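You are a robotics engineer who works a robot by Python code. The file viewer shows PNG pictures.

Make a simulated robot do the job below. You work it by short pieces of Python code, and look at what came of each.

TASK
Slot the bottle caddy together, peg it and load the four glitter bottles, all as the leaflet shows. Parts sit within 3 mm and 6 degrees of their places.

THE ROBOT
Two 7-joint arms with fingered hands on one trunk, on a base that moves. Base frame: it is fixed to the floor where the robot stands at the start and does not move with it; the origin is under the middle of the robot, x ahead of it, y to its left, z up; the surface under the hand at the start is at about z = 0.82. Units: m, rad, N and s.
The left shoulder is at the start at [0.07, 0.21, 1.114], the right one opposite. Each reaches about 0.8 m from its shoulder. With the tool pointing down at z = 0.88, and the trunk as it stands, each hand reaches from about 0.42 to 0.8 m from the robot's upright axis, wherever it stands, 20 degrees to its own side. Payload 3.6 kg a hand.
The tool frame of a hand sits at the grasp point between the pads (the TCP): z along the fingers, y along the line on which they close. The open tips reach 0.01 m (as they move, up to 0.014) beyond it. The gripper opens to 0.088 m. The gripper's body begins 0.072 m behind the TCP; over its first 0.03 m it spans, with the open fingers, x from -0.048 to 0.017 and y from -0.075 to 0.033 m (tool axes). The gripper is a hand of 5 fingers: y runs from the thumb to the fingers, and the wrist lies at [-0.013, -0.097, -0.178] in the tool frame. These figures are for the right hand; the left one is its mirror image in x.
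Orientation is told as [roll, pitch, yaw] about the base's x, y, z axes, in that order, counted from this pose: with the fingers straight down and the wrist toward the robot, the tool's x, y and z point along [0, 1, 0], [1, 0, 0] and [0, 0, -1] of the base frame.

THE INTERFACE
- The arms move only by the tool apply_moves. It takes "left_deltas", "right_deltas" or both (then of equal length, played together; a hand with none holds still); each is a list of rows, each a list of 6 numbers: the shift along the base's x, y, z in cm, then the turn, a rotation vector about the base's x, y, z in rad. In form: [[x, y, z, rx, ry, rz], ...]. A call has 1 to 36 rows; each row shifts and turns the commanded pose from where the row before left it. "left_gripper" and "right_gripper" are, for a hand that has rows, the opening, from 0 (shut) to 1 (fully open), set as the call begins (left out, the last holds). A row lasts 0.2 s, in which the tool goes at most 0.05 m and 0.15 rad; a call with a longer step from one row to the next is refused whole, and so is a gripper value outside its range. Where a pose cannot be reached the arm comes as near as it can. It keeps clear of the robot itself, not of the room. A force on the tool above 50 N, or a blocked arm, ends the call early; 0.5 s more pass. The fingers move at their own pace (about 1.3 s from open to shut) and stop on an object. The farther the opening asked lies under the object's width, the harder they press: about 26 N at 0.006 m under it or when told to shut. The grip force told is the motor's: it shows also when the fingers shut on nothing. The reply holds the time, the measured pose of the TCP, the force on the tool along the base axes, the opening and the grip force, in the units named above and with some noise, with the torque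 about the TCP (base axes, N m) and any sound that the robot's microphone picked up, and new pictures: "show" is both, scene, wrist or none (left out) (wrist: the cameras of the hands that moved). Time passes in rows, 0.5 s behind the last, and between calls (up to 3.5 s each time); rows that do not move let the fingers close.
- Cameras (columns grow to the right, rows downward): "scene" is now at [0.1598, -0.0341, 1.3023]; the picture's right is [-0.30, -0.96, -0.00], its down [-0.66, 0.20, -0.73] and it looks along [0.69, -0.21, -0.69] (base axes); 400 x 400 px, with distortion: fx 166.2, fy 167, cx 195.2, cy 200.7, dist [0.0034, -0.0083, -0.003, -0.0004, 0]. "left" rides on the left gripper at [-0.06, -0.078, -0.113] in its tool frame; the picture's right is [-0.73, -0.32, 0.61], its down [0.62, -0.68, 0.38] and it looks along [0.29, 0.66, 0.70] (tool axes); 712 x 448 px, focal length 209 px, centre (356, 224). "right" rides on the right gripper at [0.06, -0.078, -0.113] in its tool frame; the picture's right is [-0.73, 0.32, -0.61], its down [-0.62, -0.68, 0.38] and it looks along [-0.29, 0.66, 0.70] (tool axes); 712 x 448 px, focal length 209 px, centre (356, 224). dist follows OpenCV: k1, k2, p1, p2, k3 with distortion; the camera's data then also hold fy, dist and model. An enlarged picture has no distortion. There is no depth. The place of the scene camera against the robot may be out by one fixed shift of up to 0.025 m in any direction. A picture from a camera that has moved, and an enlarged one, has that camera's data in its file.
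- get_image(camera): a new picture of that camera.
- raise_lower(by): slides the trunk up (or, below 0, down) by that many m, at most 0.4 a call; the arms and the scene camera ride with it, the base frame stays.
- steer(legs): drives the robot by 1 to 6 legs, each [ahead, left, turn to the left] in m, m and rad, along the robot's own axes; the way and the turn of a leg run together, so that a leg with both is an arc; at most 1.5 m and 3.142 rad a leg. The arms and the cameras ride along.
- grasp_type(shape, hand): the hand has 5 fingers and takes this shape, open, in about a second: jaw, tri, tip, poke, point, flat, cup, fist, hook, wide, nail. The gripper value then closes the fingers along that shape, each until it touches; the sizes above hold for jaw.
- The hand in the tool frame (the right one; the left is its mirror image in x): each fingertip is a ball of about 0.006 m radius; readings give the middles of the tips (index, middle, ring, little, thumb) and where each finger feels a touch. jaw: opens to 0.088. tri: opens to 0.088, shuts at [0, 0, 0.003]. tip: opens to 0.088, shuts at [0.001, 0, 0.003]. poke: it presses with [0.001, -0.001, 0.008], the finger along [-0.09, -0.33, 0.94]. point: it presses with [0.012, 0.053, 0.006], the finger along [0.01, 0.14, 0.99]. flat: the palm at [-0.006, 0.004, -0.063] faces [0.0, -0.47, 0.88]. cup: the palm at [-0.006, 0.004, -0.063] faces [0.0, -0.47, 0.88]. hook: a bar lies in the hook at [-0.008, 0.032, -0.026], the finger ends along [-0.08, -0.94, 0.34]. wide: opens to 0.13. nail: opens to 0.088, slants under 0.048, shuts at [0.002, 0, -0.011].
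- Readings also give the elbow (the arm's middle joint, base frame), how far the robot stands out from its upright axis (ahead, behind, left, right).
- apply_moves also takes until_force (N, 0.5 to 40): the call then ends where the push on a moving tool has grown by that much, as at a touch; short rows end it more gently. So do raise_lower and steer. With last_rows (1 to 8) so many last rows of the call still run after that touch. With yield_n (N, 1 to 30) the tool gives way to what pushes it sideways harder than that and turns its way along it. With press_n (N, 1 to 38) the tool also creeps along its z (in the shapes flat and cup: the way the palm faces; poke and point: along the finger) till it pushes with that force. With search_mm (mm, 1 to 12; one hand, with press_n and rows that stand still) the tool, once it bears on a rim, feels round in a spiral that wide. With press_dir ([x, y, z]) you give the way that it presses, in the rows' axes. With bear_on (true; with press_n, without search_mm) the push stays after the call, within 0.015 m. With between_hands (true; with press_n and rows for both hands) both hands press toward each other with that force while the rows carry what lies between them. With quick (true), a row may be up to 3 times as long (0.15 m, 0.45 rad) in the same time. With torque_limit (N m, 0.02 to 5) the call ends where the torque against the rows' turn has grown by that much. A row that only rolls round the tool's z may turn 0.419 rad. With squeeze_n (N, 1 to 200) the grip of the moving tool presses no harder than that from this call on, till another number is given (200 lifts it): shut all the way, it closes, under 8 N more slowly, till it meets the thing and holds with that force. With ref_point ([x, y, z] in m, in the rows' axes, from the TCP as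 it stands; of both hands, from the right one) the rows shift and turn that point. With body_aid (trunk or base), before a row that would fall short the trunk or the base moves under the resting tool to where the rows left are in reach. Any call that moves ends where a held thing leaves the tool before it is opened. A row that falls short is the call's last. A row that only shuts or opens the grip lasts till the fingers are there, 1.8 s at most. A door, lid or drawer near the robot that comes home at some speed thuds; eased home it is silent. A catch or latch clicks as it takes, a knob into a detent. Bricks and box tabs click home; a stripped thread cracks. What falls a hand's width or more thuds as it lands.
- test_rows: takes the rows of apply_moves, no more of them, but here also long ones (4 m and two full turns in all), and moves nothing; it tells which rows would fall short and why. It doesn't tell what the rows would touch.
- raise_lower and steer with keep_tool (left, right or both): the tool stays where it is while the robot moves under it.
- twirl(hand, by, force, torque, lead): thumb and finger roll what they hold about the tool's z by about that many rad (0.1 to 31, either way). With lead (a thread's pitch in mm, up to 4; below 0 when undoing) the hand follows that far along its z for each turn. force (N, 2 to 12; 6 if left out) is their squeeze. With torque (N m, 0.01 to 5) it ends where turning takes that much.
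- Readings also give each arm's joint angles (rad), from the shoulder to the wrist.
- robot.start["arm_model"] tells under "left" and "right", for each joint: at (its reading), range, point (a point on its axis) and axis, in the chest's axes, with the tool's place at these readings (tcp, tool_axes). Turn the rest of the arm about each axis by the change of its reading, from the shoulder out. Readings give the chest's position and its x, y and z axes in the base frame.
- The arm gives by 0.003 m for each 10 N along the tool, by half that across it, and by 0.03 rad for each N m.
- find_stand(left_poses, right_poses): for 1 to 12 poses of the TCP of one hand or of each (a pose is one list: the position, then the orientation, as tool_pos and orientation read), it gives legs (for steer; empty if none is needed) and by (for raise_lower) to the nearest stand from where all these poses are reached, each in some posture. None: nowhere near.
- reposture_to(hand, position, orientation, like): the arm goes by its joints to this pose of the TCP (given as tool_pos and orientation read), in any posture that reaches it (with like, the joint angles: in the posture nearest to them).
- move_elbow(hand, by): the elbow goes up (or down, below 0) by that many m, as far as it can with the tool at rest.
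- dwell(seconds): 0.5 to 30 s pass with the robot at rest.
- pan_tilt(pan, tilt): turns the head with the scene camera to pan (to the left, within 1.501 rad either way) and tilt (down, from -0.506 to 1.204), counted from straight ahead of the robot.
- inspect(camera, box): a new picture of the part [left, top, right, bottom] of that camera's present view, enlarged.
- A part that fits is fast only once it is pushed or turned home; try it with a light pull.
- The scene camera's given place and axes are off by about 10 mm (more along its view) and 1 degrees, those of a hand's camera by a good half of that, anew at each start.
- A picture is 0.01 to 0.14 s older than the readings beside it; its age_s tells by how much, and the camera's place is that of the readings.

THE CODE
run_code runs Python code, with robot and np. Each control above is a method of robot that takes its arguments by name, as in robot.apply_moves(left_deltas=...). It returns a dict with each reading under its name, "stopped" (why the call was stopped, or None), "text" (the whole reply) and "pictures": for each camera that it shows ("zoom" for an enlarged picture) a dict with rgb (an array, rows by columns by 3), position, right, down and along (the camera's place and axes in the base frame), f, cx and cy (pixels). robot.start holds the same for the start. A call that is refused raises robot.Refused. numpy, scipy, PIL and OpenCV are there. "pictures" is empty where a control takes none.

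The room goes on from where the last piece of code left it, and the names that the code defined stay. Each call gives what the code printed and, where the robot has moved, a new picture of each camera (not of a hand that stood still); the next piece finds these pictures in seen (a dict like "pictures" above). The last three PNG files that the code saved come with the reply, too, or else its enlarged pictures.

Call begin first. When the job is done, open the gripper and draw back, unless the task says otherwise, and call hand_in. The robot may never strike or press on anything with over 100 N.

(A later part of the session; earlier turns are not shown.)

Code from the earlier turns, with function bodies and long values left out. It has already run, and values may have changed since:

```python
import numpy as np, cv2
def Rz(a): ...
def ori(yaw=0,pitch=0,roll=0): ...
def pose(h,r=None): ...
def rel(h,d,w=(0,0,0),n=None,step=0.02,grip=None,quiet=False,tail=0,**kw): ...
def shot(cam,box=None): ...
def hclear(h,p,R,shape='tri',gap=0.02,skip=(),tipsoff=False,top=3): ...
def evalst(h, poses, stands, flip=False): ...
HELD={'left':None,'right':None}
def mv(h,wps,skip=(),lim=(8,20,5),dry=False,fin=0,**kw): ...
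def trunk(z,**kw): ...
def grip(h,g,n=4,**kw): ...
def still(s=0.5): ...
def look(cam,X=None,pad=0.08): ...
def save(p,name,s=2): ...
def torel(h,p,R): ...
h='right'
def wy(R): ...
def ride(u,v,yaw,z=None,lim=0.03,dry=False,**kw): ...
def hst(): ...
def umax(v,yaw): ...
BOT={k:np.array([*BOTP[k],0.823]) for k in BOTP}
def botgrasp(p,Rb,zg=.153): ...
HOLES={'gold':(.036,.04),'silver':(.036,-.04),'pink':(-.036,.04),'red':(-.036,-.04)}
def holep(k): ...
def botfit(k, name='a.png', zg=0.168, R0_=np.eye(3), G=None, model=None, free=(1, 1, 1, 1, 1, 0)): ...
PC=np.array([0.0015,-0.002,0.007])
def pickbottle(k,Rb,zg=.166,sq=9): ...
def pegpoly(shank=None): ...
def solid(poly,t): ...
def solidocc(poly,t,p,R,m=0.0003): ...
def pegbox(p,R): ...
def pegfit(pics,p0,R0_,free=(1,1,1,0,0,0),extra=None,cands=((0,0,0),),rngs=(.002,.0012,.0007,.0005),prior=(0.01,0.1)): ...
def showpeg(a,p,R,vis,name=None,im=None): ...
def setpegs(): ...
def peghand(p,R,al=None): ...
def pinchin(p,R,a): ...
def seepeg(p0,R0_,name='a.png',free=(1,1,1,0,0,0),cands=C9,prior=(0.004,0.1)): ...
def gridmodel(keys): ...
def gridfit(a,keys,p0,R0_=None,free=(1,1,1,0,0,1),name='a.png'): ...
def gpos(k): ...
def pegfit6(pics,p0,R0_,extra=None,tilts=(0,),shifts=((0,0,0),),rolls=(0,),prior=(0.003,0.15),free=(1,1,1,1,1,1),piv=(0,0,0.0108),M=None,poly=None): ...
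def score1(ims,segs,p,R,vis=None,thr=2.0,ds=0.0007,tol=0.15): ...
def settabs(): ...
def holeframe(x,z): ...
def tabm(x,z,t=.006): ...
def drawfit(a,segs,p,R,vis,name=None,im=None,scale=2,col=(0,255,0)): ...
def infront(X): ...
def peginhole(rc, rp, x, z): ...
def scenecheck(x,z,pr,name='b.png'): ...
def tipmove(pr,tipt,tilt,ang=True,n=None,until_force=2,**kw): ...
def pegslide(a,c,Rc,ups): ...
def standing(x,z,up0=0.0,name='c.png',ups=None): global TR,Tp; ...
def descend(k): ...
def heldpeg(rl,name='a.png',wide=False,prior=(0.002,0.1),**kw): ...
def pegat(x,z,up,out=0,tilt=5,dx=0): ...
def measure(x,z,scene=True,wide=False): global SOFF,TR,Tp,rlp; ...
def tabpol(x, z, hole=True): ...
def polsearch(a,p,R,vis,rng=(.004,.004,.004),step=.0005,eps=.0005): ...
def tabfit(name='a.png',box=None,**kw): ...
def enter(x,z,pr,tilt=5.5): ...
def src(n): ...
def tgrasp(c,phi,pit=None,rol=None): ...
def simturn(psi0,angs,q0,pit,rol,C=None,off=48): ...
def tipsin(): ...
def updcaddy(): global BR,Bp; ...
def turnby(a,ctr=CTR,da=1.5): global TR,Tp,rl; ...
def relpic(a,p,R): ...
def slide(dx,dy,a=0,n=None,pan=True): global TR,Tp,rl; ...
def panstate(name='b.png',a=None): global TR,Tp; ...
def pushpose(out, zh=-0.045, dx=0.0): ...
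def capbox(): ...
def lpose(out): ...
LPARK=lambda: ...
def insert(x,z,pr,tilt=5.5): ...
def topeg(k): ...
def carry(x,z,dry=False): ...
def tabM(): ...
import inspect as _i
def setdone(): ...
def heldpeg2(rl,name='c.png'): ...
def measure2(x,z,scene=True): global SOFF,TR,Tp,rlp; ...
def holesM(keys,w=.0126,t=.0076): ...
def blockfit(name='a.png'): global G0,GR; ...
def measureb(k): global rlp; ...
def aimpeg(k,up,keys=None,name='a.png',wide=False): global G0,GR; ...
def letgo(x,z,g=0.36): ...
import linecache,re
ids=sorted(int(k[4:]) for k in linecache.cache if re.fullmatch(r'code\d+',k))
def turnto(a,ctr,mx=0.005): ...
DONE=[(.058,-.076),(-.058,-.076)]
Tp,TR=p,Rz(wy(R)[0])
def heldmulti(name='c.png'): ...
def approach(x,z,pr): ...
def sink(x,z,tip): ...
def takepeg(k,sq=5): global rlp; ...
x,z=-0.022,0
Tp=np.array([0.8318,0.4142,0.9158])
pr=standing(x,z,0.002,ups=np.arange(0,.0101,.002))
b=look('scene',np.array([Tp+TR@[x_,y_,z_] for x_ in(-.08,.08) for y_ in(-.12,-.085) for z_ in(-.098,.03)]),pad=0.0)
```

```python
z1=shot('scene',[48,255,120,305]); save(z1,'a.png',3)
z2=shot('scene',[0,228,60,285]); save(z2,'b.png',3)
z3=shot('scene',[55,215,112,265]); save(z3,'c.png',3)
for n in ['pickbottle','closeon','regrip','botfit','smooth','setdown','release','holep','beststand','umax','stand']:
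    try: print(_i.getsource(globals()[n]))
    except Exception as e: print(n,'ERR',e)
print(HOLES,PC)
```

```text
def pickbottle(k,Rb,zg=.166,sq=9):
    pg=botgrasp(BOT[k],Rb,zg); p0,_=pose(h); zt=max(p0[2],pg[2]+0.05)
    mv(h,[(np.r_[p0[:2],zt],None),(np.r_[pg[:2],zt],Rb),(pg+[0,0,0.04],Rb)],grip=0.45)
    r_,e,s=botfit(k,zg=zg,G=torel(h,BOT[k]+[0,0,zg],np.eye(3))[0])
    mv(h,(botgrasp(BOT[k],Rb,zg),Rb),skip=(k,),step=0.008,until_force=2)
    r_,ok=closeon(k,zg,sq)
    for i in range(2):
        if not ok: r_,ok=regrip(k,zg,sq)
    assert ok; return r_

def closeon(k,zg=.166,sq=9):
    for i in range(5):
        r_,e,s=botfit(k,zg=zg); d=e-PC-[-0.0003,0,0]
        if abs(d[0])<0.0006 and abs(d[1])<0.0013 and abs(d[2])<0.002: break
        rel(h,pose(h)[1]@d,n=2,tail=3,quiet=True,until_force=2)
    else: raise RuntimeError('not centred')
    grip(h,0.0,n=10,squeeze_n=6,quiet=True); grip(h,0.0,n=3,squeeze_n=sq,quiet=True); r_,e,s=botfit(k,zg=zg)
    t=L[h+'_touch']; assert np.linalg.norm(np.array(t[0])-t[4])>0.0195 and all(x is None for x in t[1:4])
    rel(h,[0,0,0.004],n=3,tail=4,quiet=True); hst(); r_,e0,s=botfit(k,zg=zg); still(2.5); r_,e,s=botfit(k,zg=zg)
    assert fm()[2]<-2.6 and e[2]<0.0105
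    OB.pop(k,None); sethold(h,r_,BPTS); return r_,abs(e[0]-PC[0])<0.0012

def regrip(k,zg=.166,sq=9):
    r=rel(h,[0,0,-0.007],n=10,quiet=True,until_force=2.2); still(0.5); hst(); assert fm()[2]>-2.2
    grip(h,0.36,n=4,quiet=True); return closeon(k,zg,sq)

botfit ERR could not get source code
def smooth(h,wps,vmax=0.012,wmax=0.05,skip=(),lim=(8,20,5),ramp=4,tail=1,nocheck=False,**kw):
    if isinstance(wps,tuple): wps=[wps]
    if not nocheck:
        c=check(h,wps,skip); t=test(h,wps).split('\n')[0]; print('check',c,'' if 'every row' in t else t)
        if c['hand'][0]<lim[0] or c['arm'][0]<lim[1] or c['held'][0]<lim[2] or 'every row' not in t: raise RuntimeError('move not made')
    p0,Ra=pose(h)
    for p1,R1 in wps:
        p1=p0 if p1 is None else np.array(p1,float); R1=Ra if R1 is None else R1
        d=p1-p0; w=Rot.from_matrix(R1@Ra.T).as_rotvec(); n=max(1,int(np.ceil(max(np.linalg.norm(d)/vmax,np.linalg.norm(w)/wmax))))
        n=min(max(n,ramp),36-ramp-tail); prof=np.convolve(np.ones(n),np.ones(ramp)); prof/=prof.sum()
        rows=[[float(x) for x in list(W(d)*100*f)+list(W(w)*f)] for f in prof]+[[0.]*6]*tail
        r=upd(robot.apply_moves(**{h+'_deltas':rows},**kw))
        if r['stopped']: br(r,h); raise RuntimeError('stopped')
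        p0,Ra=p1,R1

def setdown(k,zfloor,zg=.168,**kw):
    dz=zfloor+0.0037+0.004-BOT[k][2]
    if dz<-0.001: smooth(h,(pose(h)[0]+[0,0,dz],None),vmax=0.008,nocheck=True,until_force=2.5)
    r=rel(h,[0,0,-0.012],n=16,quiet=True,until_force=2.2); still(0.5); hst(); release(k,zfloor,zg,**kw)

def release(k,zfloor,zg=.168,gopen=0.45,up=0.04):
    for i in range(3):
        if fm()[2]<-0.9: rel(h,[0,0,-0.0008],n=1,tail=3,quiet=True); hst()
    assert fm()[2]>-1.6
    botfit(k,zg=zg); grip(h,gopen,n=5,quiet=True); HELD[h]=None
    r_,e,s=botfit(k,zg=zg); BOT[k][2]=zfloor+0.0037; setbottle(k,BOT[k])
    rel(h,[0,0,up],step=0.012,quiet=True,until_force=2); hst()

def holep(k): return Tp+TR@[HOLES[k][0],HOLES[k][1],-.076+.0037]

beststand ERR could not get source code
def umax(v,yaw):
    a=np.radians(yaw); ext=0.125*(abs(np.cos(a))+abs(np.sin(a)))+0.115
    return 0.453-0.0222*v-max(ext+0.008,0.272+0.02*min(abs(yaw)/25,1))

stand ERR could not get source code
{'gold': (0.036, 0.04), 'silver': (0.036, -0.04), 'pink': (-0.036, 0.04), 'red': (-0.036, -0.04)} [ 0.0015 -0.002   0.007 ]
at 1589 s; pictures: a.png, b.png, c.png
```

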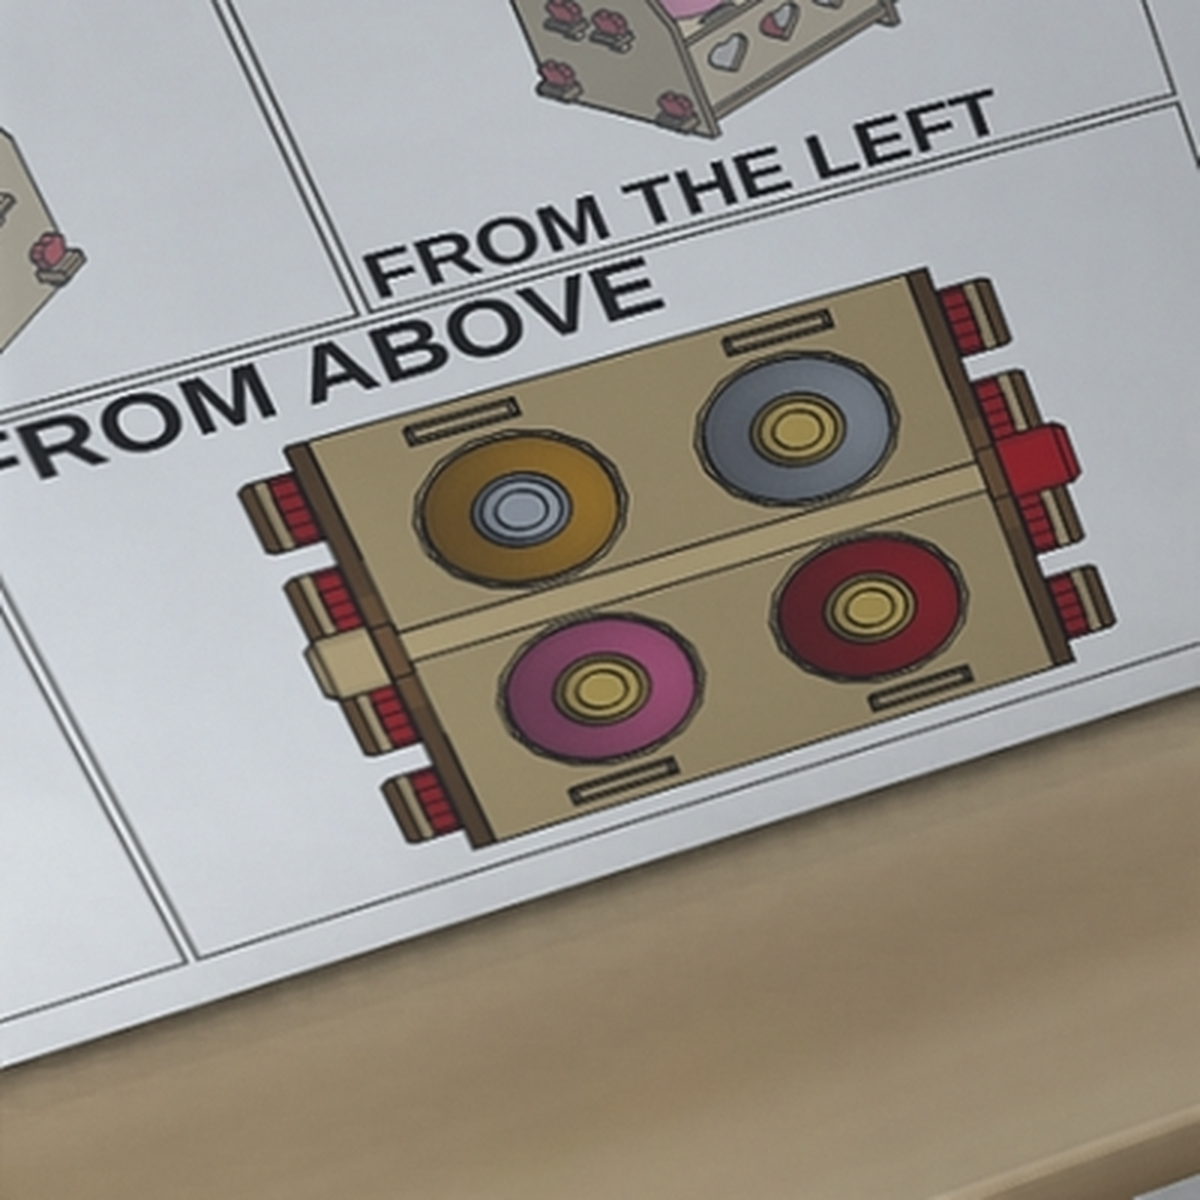

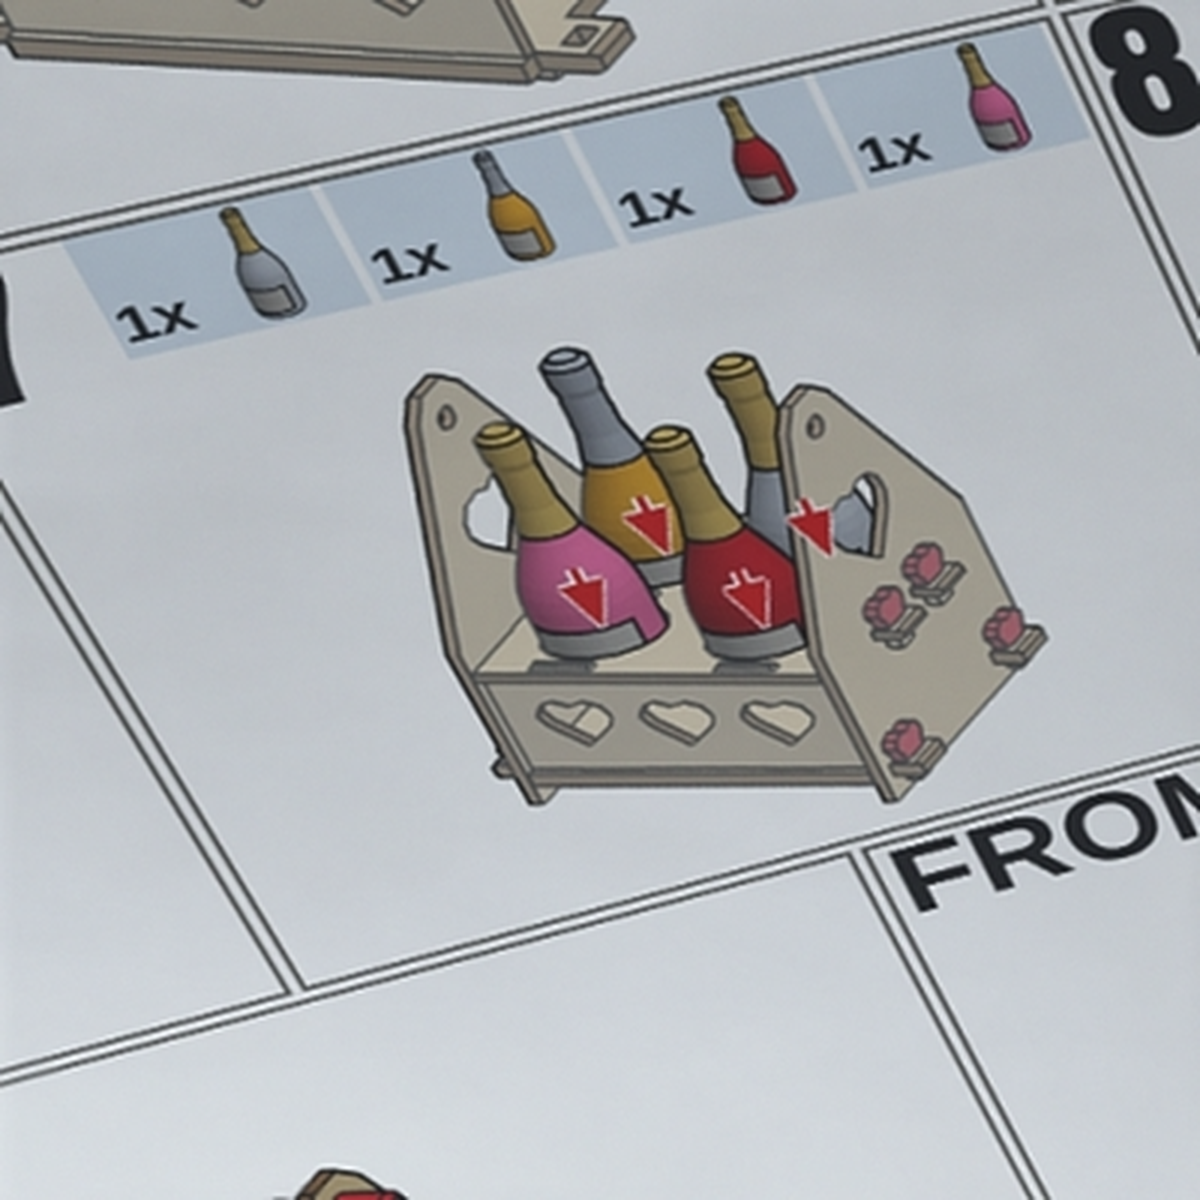

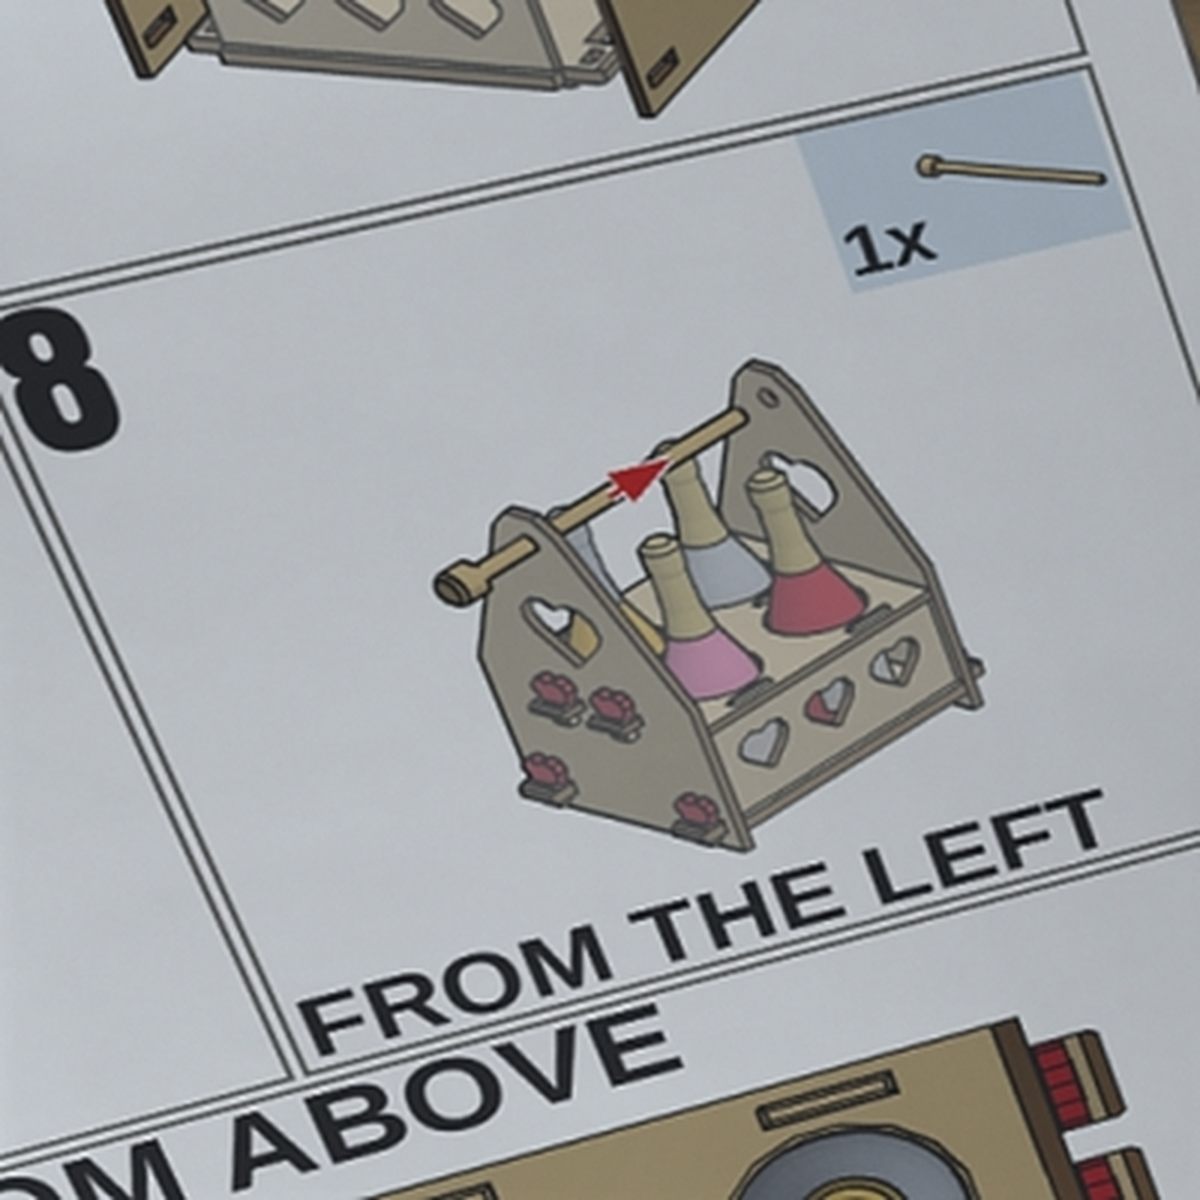

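```python
p0,R0_=pose(h)
mv(h,[(p0+[-0.02,-0.04,0.07],R0_),(np.array([0.70,0.18,1.10]),ori(20,0,20)),(np.array([0.66,0.10,1.12]),ori(25,-15,0))],step=0.03); still(0.5)
def botbox(ks): return np.array([BOT[k]+[dx,dy,dz] for k in ks for dx in(-.03,.03) for dy in(-.03,.03) for dz in(0,.09)])
b1=look('scene',botbox(['silver','gold','pink','red']),pad=0.0); save(b1,'a.png',3)
b2=look(h,botbox(['silver','gold','pink','red']),pad=0.0); save(b2,'b.png',2)
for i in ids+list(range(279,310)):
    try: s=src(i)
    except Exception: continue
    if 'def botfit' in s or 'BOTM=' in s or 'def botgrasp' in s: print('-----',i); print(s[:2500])
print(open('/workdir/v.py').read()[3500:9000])
```

```text
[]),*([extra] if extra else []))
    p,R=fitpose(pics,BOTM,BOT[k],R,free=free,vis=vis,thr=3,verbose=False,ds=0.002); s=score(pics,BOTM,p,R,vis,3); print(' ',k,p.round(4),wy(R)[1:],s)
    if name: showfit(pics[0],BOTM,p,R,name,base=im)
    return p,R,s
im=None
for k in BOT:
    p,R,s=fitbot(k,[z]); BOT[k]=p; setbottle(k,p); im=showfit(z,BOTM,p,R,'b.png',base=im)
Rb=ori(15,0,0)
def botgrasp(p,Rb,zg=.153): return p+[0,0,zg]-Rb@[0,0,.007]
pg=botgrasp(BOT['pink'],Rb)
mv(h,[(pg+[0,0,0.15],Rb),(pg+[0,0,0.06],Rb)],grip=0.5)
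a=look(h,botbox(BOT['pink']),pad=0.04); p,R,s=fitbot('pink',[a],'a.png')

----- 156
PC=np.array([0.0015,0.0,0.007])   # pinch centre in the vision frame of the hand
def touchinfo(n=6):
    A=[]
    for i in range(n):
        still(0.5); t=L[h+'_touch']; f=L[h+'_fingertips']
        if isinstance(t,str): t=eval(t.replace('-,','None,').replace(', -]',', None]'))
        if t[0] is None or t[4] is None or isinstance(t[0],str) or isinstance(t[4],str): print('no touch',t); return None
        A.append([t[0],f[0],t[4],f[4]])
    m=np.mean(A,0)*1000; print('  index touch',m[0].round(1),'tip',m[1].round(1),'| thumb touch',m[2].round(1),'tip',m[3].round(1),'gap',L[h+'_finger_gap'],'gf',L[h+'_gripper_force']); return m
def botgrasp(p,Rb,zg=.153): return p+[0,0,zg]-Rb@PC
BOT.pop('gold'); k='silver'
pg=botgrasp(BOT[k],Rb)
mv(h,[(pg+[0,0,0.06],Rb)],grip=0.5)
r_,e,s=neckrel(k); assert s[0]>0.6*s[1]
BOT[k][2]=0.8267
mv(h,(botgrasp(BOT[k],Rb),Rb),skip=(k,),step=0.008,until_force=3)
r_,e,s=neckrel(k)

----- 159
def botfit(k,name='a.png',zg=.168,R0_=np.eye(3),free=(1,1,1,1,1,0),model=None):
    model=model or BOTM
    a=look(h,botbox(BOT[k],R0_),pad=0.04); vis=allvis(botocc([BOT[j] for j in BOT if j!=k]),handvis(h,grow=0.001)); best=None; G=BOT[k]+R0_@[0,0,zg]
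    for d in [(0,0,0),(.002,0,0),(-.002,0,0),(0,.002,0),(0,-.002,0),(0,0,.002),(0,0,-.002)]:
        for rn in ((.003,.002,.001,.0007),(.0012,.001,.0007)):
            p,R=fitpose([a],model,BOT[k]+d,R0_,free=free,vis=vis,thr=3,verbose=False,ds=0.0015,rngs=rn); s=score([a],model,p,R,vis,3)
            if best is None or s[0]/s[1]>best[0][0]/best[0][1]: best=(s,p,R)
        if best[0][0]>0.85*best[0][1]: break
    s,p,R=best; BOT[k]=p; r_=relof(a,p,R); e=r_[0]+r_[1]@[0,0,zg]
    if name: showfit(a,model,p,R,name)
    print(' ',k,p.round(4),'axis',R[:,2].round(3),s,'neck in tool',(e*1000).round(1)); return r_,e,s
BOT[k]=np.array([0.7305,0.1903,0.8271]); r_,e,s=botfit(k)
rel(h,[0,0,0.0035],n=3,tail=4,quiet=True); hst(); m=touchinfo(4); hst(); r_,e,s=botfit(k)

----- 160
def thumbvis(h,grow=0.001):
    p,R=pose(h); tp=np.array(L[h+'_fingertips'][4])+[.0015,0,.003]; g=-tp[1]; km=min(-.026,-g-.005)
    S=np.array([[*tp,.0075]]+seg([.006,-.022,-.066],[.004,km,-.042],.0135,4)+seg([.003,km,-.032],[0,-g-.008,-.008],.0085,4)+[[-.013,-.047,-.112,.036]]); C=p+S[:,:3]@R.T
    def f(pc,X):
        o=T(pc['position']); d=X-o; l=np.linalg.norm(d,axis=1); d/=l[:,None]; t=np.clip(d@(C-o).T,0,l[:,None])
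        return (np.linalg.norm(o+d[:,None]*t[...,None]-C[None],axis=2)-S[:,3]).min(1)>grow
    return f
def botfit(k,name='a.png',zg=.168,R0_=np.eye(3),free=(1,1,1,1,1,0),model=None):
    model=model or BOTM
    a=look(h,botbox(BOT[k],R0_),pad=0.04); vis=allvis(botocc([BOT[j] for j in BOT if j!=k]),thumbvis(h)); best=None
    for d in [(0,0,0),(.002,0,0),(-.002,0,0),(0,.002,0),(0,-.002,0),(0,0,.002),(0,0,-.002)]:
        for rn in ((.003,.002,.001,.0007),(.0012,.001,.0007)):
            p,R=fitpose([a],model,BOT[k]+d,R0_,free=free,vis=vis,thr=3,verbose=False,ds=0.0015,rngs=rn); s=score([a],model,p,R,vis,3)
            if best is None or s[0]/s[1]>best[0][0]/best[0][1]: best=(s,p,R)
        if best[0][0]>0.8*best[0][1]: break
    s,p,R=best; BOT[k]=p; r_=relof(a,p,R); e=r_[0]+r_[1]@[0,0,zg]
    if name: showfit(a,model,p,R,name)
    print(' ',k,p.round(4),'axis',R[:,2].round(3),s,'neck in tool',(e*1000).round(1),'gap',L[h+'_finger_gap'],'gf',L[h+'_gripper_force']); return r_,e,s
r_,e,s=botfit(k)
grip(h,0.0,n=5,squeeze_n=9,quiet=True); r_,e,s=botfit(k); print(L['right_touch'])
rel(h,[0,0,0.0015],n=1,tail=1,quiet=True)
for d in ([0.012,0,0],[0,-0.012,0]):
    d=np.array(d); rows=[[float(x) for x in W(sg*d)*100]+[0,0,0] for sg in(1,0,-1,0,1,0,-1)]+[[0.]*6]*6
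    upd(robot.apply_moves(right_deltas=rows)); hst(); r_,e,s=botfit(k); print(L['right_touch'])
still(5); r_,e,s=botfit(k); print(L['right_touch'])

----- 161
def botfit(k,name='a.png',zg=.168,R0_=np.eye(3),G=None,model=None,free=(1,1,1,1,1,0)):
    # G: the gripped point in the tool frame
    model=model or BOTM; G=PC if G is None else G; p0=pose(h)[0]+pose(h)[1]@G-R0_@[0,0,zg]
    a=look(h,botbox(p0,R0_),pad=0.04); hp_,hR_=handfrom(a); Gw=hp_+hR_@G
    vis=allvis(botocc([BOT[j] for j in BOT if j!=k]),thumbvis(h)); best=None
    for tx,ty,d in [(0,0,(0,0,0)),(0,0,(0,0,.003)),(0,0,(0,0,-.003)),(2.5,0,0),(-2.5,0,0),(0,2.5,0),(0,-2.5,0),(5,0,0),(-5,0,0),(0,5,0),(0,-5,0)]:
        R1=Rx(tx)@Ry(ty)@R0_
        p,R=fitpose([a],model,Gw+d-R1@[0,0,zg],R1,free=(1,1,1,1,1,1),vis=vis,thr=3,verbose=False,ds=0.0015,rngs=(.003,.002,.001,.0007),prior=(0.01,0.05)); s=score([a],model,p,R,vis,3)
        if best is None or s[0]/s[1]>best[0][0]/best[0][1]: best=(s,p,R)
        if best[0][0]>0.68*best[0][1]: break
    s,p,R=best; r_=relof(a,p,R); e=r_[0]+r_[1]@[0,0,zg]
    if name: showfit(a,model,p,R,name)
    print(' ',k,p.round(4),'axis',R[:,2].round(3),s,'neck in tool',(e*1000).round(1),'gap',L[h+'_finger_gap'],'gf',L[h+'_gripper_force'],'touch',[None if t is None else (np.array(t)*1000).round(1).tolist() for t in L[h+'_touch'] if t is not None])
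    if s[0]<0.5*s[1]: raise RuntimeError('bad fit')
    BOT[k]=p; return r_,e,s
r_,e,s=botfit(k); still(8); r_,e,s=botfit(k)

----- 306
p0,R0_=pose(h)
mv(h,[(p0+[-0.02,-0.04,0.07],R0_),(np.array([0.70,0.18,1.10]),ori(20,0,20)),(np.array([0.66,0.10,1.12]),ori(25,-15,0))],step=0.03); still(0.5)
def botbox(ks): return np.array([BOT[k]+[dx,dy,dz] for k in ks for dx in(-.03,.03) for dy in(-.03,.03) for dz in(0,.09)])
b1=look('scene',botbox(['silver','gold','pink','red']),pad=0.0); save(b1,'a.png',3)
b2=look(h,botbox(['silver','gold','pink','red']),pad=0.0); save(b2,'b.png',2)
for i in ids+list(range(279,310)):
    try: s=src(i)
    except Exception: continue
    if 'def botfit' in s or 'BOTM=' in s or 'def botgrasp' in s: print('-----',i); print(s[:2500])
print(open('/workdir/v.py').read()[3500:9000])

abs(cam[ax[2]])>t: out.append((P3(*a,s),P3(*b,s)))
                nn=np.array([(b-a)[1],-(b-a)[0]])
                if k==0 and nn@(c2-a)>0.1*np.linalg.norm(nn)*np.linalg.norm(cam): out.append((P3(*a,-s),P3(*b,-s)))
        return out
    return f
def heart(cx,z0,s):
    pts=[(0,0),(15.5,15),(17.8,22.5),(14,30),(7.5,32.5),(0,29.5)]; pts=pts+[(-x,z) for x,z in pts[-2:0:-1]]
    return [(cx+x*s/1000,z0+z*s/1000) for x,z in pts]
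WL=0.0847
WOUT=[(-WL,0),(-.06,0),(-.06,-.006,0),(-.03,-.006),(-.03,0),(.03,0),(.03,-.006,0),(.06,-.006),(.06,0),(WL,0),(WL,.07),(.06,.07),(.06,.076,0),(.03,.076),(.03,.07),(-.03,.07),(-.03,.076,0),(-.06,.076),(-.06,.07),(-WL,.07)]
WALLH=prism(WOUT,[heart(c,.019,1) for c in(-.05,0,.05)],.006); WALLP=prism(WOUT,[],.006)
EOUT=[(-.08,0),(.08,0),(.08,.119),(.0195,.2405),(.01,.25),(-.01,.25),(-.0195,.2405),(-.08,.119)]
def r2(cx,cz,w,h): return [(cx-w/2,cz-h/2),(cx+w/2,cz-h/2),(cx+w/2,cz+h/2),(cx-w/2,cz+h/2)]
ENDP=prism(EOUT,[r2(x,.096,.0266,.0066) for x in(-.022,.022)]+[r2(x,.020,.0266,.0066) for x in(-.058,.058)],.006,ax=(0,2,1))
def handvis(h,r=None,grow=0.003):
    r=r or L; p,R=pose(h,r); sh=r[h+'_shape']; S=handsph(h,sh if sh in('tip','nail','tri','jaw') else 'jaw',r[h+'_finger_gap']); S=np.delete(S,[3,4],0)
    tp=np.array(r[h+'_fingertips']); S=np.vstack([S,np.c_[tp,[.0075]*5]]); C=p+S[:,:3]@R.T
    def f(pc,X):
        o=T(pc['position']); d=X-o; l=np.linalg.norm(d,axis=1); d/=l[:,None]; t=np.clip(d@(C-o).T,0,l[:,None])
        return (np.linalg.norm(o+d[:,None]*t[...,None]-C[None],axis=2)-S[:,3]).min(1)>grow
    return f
at 1592 s; pictures: scene, right, a.png, b.png
```

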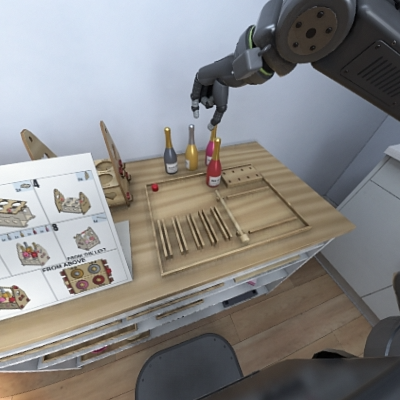

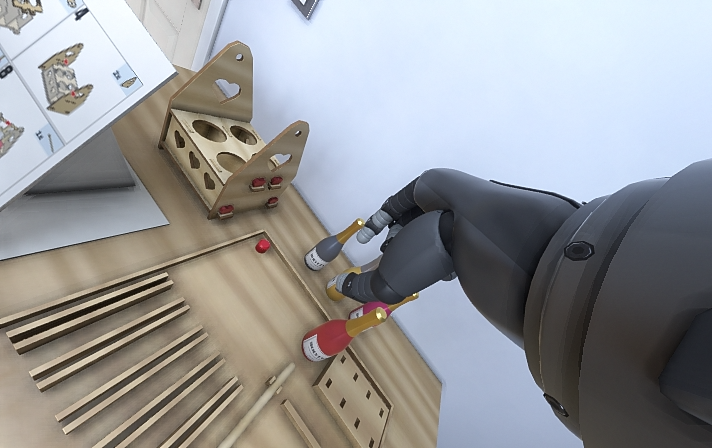

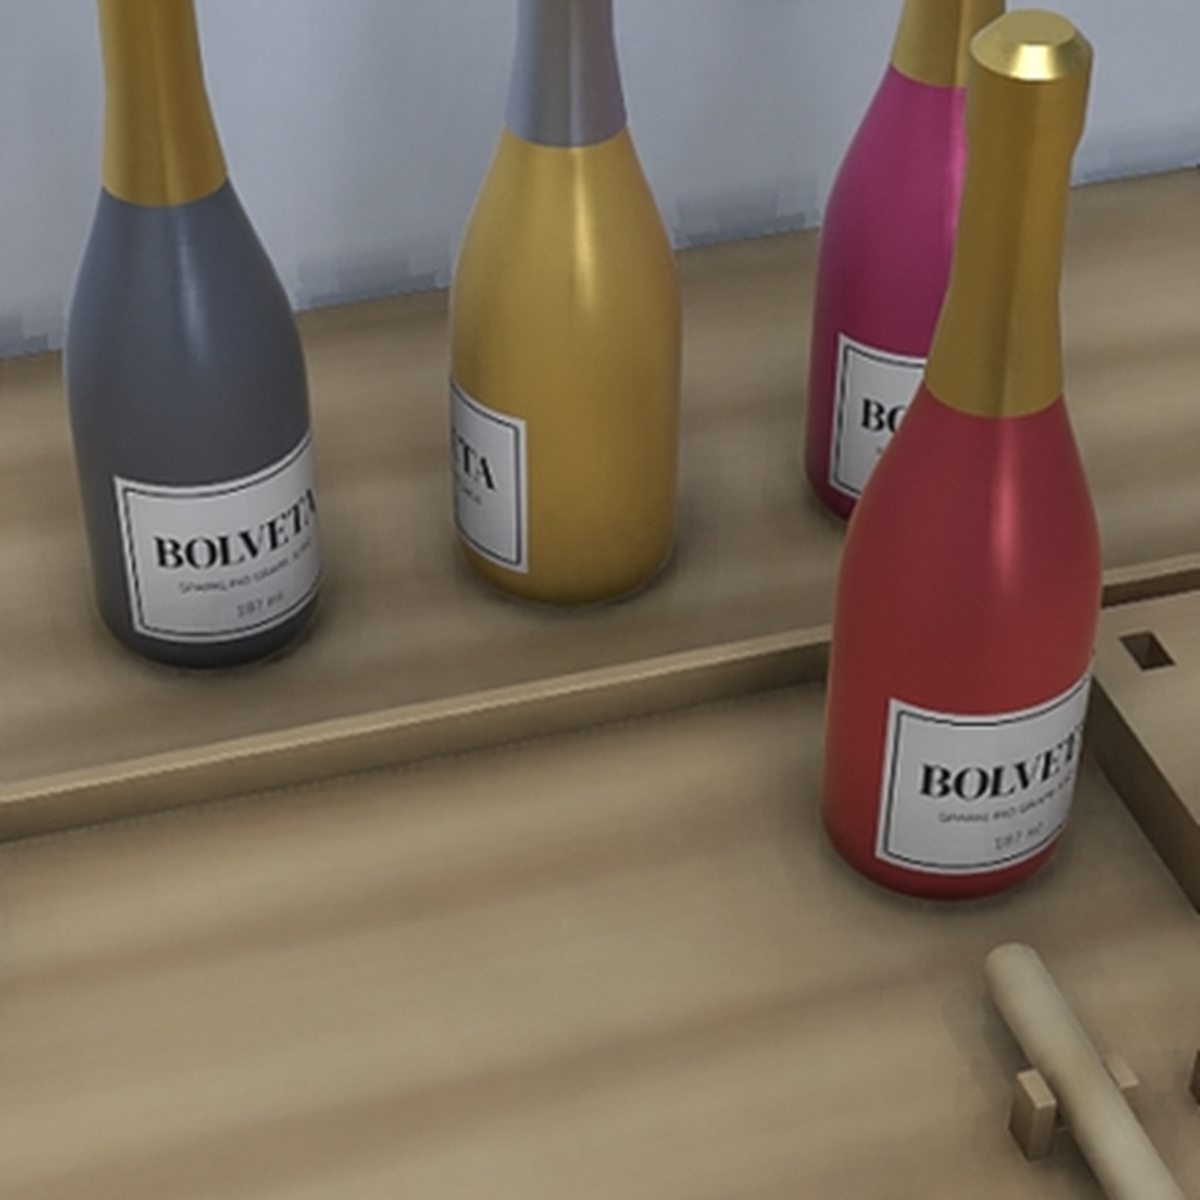

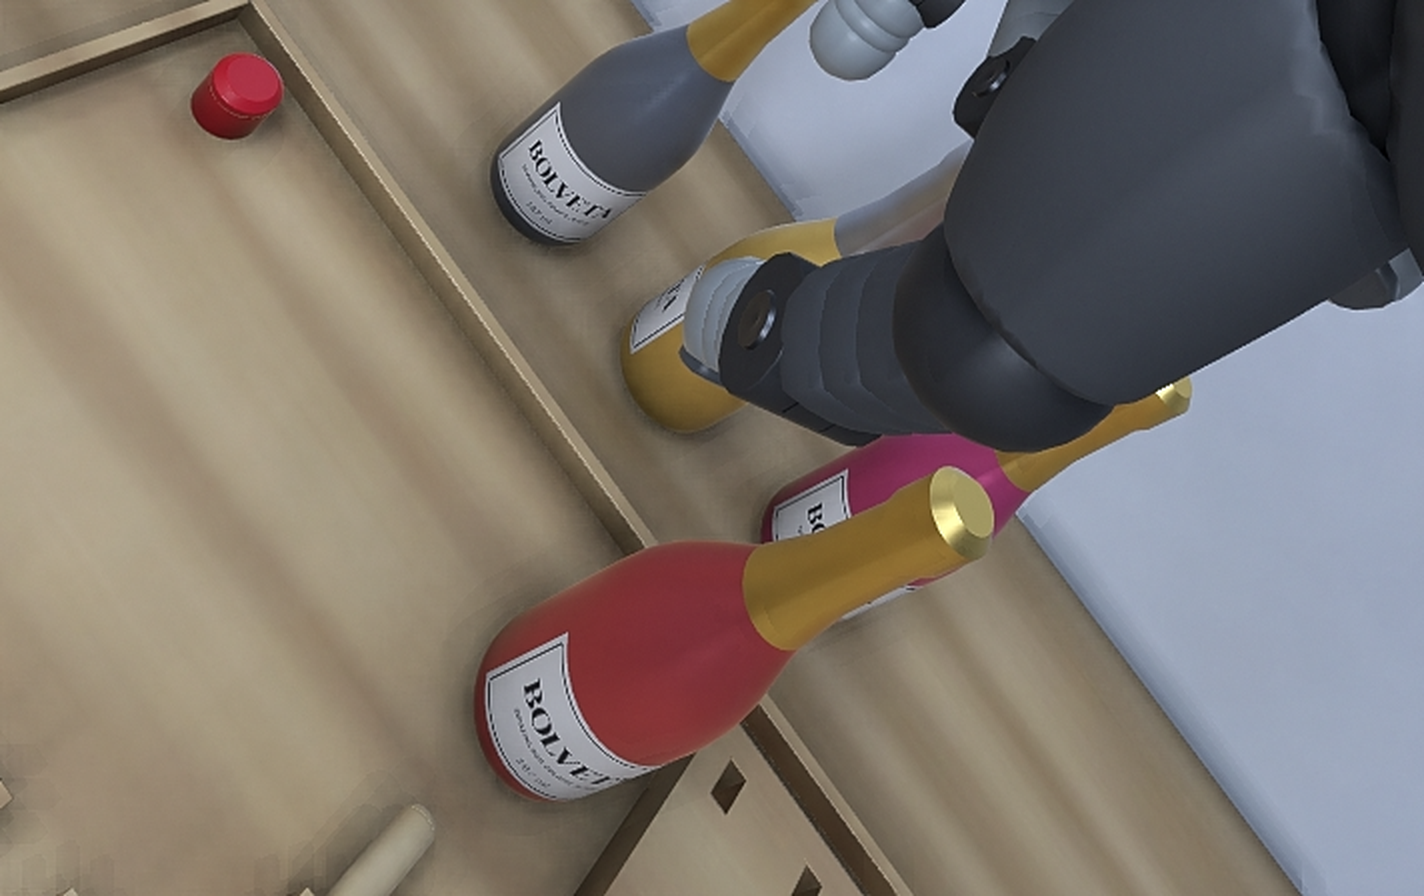

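```python
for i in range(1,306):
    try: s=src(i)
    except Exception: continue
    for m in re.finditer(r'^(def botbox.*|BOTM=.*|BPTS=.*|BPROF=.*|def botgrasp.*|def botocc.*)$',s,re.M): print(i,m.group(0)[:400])
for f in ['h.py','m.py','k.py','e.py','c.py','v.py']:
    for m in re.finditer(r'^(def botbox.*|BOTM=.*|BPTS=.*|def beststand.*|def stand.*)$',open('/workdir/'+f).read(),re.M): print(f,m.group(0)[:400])
Tp=np.array([0.8320,0.4145,0.9158]); TR=Rz(1.0); updcaddy(); settabs(); setdone()
for k in HOLES:
    print(k)
    for rol in(0,-5):
        print('  ',rol,[(yw,hclear(h,botgrasp(holep(k),ori(yw,0,rol),.166),ori(yw,0,rol),'tip',0.032,top=1)[0][0]) for yw in range(-30,111,10)])
```

```text
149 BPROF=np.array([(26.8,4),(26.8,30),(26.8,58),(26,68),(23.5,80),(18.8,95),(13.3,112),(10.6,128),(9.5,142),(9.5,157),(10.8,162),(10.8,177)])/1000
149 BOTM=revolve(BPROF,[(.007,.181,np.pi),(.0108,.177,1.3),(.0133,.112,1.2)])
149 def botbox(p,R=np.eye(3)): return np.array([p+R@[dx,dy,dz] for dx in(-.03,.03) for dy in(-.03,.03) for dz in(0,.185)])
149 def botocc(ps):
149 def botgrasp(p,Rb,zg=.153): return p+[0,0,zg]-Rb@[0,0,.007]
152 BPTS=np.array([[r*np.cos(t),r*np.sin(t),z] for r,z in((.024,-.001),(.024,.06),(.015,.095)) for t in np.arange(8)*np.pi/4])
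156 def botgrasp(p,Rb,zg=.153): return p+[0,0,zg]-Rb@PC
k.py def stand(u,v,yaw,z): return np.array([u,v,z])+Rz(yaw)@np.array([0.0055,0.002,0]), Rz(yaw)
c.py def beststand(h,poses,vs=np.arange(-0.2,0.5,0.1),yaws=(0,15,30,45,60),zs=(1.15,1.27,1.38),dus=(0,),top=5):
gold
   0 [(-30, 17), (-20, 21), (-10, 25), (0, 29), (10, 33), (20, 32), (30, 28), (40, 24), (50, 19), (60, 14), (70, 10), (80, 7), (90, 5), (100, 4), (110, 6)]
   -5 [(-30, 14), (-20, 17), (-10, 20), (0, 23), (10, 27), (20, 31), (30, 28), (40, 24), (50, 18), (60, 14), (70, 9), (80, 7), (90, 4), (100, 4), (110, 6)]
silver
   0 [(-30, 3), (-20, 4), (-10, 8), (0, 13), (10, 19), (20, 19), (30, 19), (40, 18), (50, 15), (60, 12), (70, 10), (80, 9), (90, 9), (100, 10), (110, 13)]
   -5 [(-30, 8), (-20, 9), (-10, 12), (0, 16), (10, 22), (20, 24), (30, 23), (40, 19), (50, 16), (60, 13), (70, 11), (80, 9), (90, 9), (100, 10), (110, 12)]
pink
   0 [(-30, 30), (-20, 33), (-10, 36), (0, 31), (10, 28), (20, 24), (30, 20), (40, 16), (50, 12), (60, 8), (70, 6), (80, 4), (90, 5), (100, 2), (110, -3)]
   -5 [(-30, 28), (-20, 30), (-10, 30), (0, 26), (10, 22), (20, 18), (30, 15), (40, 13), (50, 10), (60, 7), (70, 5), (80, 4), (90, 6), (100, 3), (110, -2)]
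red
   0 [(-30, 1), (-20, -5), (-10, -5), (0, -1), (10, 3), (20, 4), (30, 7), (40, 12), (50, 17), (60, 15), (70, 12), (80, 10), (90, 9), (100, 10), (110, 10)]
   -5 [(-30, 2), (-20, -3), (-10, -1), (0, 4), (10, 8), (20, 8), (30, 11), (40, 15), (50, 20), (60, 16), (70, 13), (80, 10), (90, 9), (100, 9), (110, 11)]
at 1592 s; pictures: none, as the robot has not moved
```

```python
def botbox(p,R=np.eye(3)): return np.array([p+R@[dx,dy,dz] for dx in(-.03,.03) for dy in(-.03,.03) for dz in(0,.185)])
PLAN={'silver':(41,25),'gold':(-20,30),'pink':(0,5),'red':(56,50)}
def botposes(k,y0,y1):
    R0_,R1=ori(y0,0,0),ori(y1,0,0); a=botgrasp(BOT[k],R0_,.166); b=botgrasp(holep(k),R1,.166)
    via=np.array([0.935,0.325,1.16]) if HOLES[k][0]>0 else np.array([0.735,0.325,1.16])
    return [(a,R0_),(a+[0,0,.06],R0_),(via,R1),(np.r_[b[:2],1.16],R1),(b+[0,0,.085],R1),(b,R1)]
sts=[(round(umax(v,y)-0.003,3),v,y,z) for v in np.arange(.1,.46,.05).round(2) for y in(0,10,20,30,40) for z in(1.28,1.33,1.385)]
SC={}
for k,(y0,y1) in PLAN.items():
    sc,mg,cl,Q=evalst(h,botposes(k,y0,y1),sts); SC[k]=sc
    o=np.argsort(-(sc.min(1)+0.1*sc.mean(1)))[:4]; print(k)
    for i in o: print('  ',sts[i],(sc[i]*1000).round(),mg[i].round(2),(cl[i]*1000).round())
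al=np.hstack(list(SC.values())); o=np.argsort(-(al.min(1)+0.1*al.mean(1)))[:5]
for i in o: print(sts[i],(al[i]*1000).round())
```

```text
silver
   (np.float64(0.154), np.float64(0.35), 20, 1.28) [44. 50. 50. 50. 50. 50.] [0.44 0.51 0.51 0.53 0.55 0.61] [135. 141. 132. 194. 168.  83.]
   (np.float64(0.152), np.float64(0.2), 30, 1.33) [50. 46. 44. 50. 50. 50.] [0.5  0.46 0.44 0.54 0.53 0.63] [135. 141. 132. 194. 168.  83.]
   (np.float64(0.151), np.float64(0.25), 30, 1.385) [48. 43. 50. 50. 50. 50.] [0.48 0.43 0.57 0.59 0.59 0.6 ] [135. 141. 132. 194. 168.  83.]
   (np.float64(0.152), np.float64(0.2), 30, 1.385) [50. 50. 42. 50. 50. 48.] [0.5  0.51 0.42 0.53 0.57 0.48] [135. 141. 132. 194. 168.  83.]
gold
   (np.float64(0.154), np.float64(0.35), 20, 1.385) [46. 47. 48. 50. 50. 44.] [0.46 0.47 0.48 0.55 0.65 0.44] [137. 173. 127. 189. 178.  99.]
   (np.float64(0.154), np.float64(0.35), 20, 1.33) [48. 40. 50. 50. 50. 50.] [0.48 0.4  0.5  0.55 0.55 0.55] [137. 173. 127. 189. 176.  94.]
   (np.float64(0.154), np.float64(0.35), 20, 1.28) [41. 40. 47. 50. 50. 50.] [0.41 0.4  0.47 0.52 0.56 0.62] [137. 173. 127. 189. 176.  96.]
   (np.float64(0.155), np.float64(0.3), 20, 1.33) [50. 47. 40. 50. 50. 38.] [0.51 0.47 0.4  0.53 0.54 0.38] [137. 173. 127. 189. 176.  99.]
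pink
   (np.float64(0.163), np.float64(0.3), 10, 1.28) [41. 50. 38. 38. 37. 39.] [0.41 0.5  0.38 0.38 0.37 0.39] [134. 175. 212. 216. 159.  79.]
   (np.float64(0.156), np.float64(0.25), 20, 1.385) [41. 44. 33. 32. 37. 44.] [0.41 0.44 0.33 0.32 0.37 0.44] [134. 175. 212. 216. 159.  79.]
   (np.float64(0.156), np.float64(0.25), 20, 1.33) [45. 37. 33. 35. 31. 42.] [0.45 0.37 0.33 0.35 0.31 0.42] [134. 175. 212. 216. 159.  79.]
   (np.float64(0.156), np.float64(0.25), 20, 1.28) [38. 36. 31. 35. 35. 34.] [0.38 0.36 0.31 0.35 0.35 0.34] [134. 175. 212. 216. 159.  79.]
red
   (np.float64(0.171), np.float64(0.3), 0, 1.28) [50. 50. 50. 50. 50. 50.] [0.58 0.51 0.51 0.52 0.55 0.53] [151. 206. 225. 228. 170.  86.]
   (np.float64(0.171), np.float64(0.3), 0, 1.33) [50. 50. 50. 50. 50. 50.] [0.55 0.57 0.6  0.55 0.5  0.5 ] [151. 206. 225. 228. 170.  86.]
   (np.float64(0.17), np.float64(0.35), 0, 1.33) [50. 49. 50. 50. 50. 50.] [0.5  0.49 0.57 0.56 0.66 0.62] [151. 206. 225. 228. 170.  86.]
   (np.float64(0.171), np.float64(0.3), 0, 1.385) [50. 50. 50. 50. 50. 43.] [0.57 0.54 0.65 0.54 0.52 0.43] [151. 206. 225. 228. 170.  86.]
(np.float64(0.155), np.float64(0.3), 20, 1.385) [11. 42. 41. 50. 50. 50. 50. 50. 38. 50. 46. 13. 20. 43. 29. 31. 38. 48. 20. 13. 36. 50. 50. 50.]
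(np.float64(0.156), np.float64(0.25), 20, 1.28) [50. 50. 20. 49. 50. 50. 50. 43. 15. 22. 27. 15. 38. 36. 31. 35. 35. 34. 12.  8. 44. 50. 50. 50.]
(np.float64(0.155), np.float64(0.3), 20, 1.33) [41. 50. 44. 50. 50. 50. 50. 47. 40. 50. 50. 38. 43. 35. 27. 34. 31. 42. 13.  7. 35. 50. 50. 50.]
(np.float64(0.154), np.float64(0.35), 20, 1.33) [29. 46. 50. 50. 50. 50. 48. 40. 50. 50. 50. 50. 18. 39. 19. 32. 34. 45. 13.  4. 31. 50. 50. 50.]
(np.float64(0.155), np.float64(0.3), 20, 1.28) [50. 50. 40. 50. 50. 50. 48. 46. 36. 50. 50. 50. 36. 34. 29. 37. 33. 36.  8.  2. 37. 50. 50. 50.]
at 1592 s; pictures: none, as the robot has not moved
```

```python
trunk(1.32); ride(0.155,0.30,20,1.32)
k='silver'; Rb=ori(41,0,0); zg=.166
pg=botgrasp(BOT[k],Rb,zg); p0,_=pose(h); print(p0)
mv(h,[(np.array([0.80,0.17,1.20]),Rb),(pg+[0,0,0.10],Rb),(pg+[0,0,0.045],Rb)],grip=0.45); still(0.5)
r_,e,s=botfit(k,zg=zg,G=torel(h,BOT[k]+[0,0,zg],np.eye(3))[0])
```

```text
ride ((0.12, 'leaf'), ('z', 't', 'r'))
t=1598.6 stop=None baseT=(0.157,0.291,20.0) chest_z=1.3148
 right: p=[0.6686 0.3219 1.357 ] ypr=[ 45.3 -15.    0. ] F=[1.  0.3 0. ] M=[ 0.03 -0.02  0.01] gap=0.0289 gf=0.1 el=[ 0.532 -0.057  1.392] q=[ 1.97  1.03 -1.38  2.08  1.46 -1.21  0.71]
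  | stops so far: 1
[0.6686 0.3219 1.357 ]
check {'hand': (27, 'silver', 39), 'arm': (144, 'wall'), 'held': (999,), 'margin': 0.21, 'err': 0.0002, 'q': array([ 1.35,  0.88, -1.52,  0.89,  1.83, -0.8 , -0.49])} 
t=1603.5 stop=None baseT=(0.157,0.291,19.9) chest_z=1.3196
 right: p=[0.9146 0.1403 1.0385] ypr=[40.9 -0.1  0.1] F=[-0.2 -0.5 -0.4] M=[-0.01  0.02 -0.04] gap=0.0372 gf=0.0 el=[ 0.568 -0.009  1.268] q=[ 1.32  0.87 -1.47  0.89  1.8  -0.8  -0.49]
  | stops so far: 1
  arm clear (141, 'wall')
  silver [0.9086 0.1416 0.8203] axis [-0.001  0.001  1.   ] (99, 128) neck in tool [ 4.2 -4.1 51.2] gap 0.0372 gf 0.2 touch []
at 1604 s; pictures: scene, right, left, a.png
```

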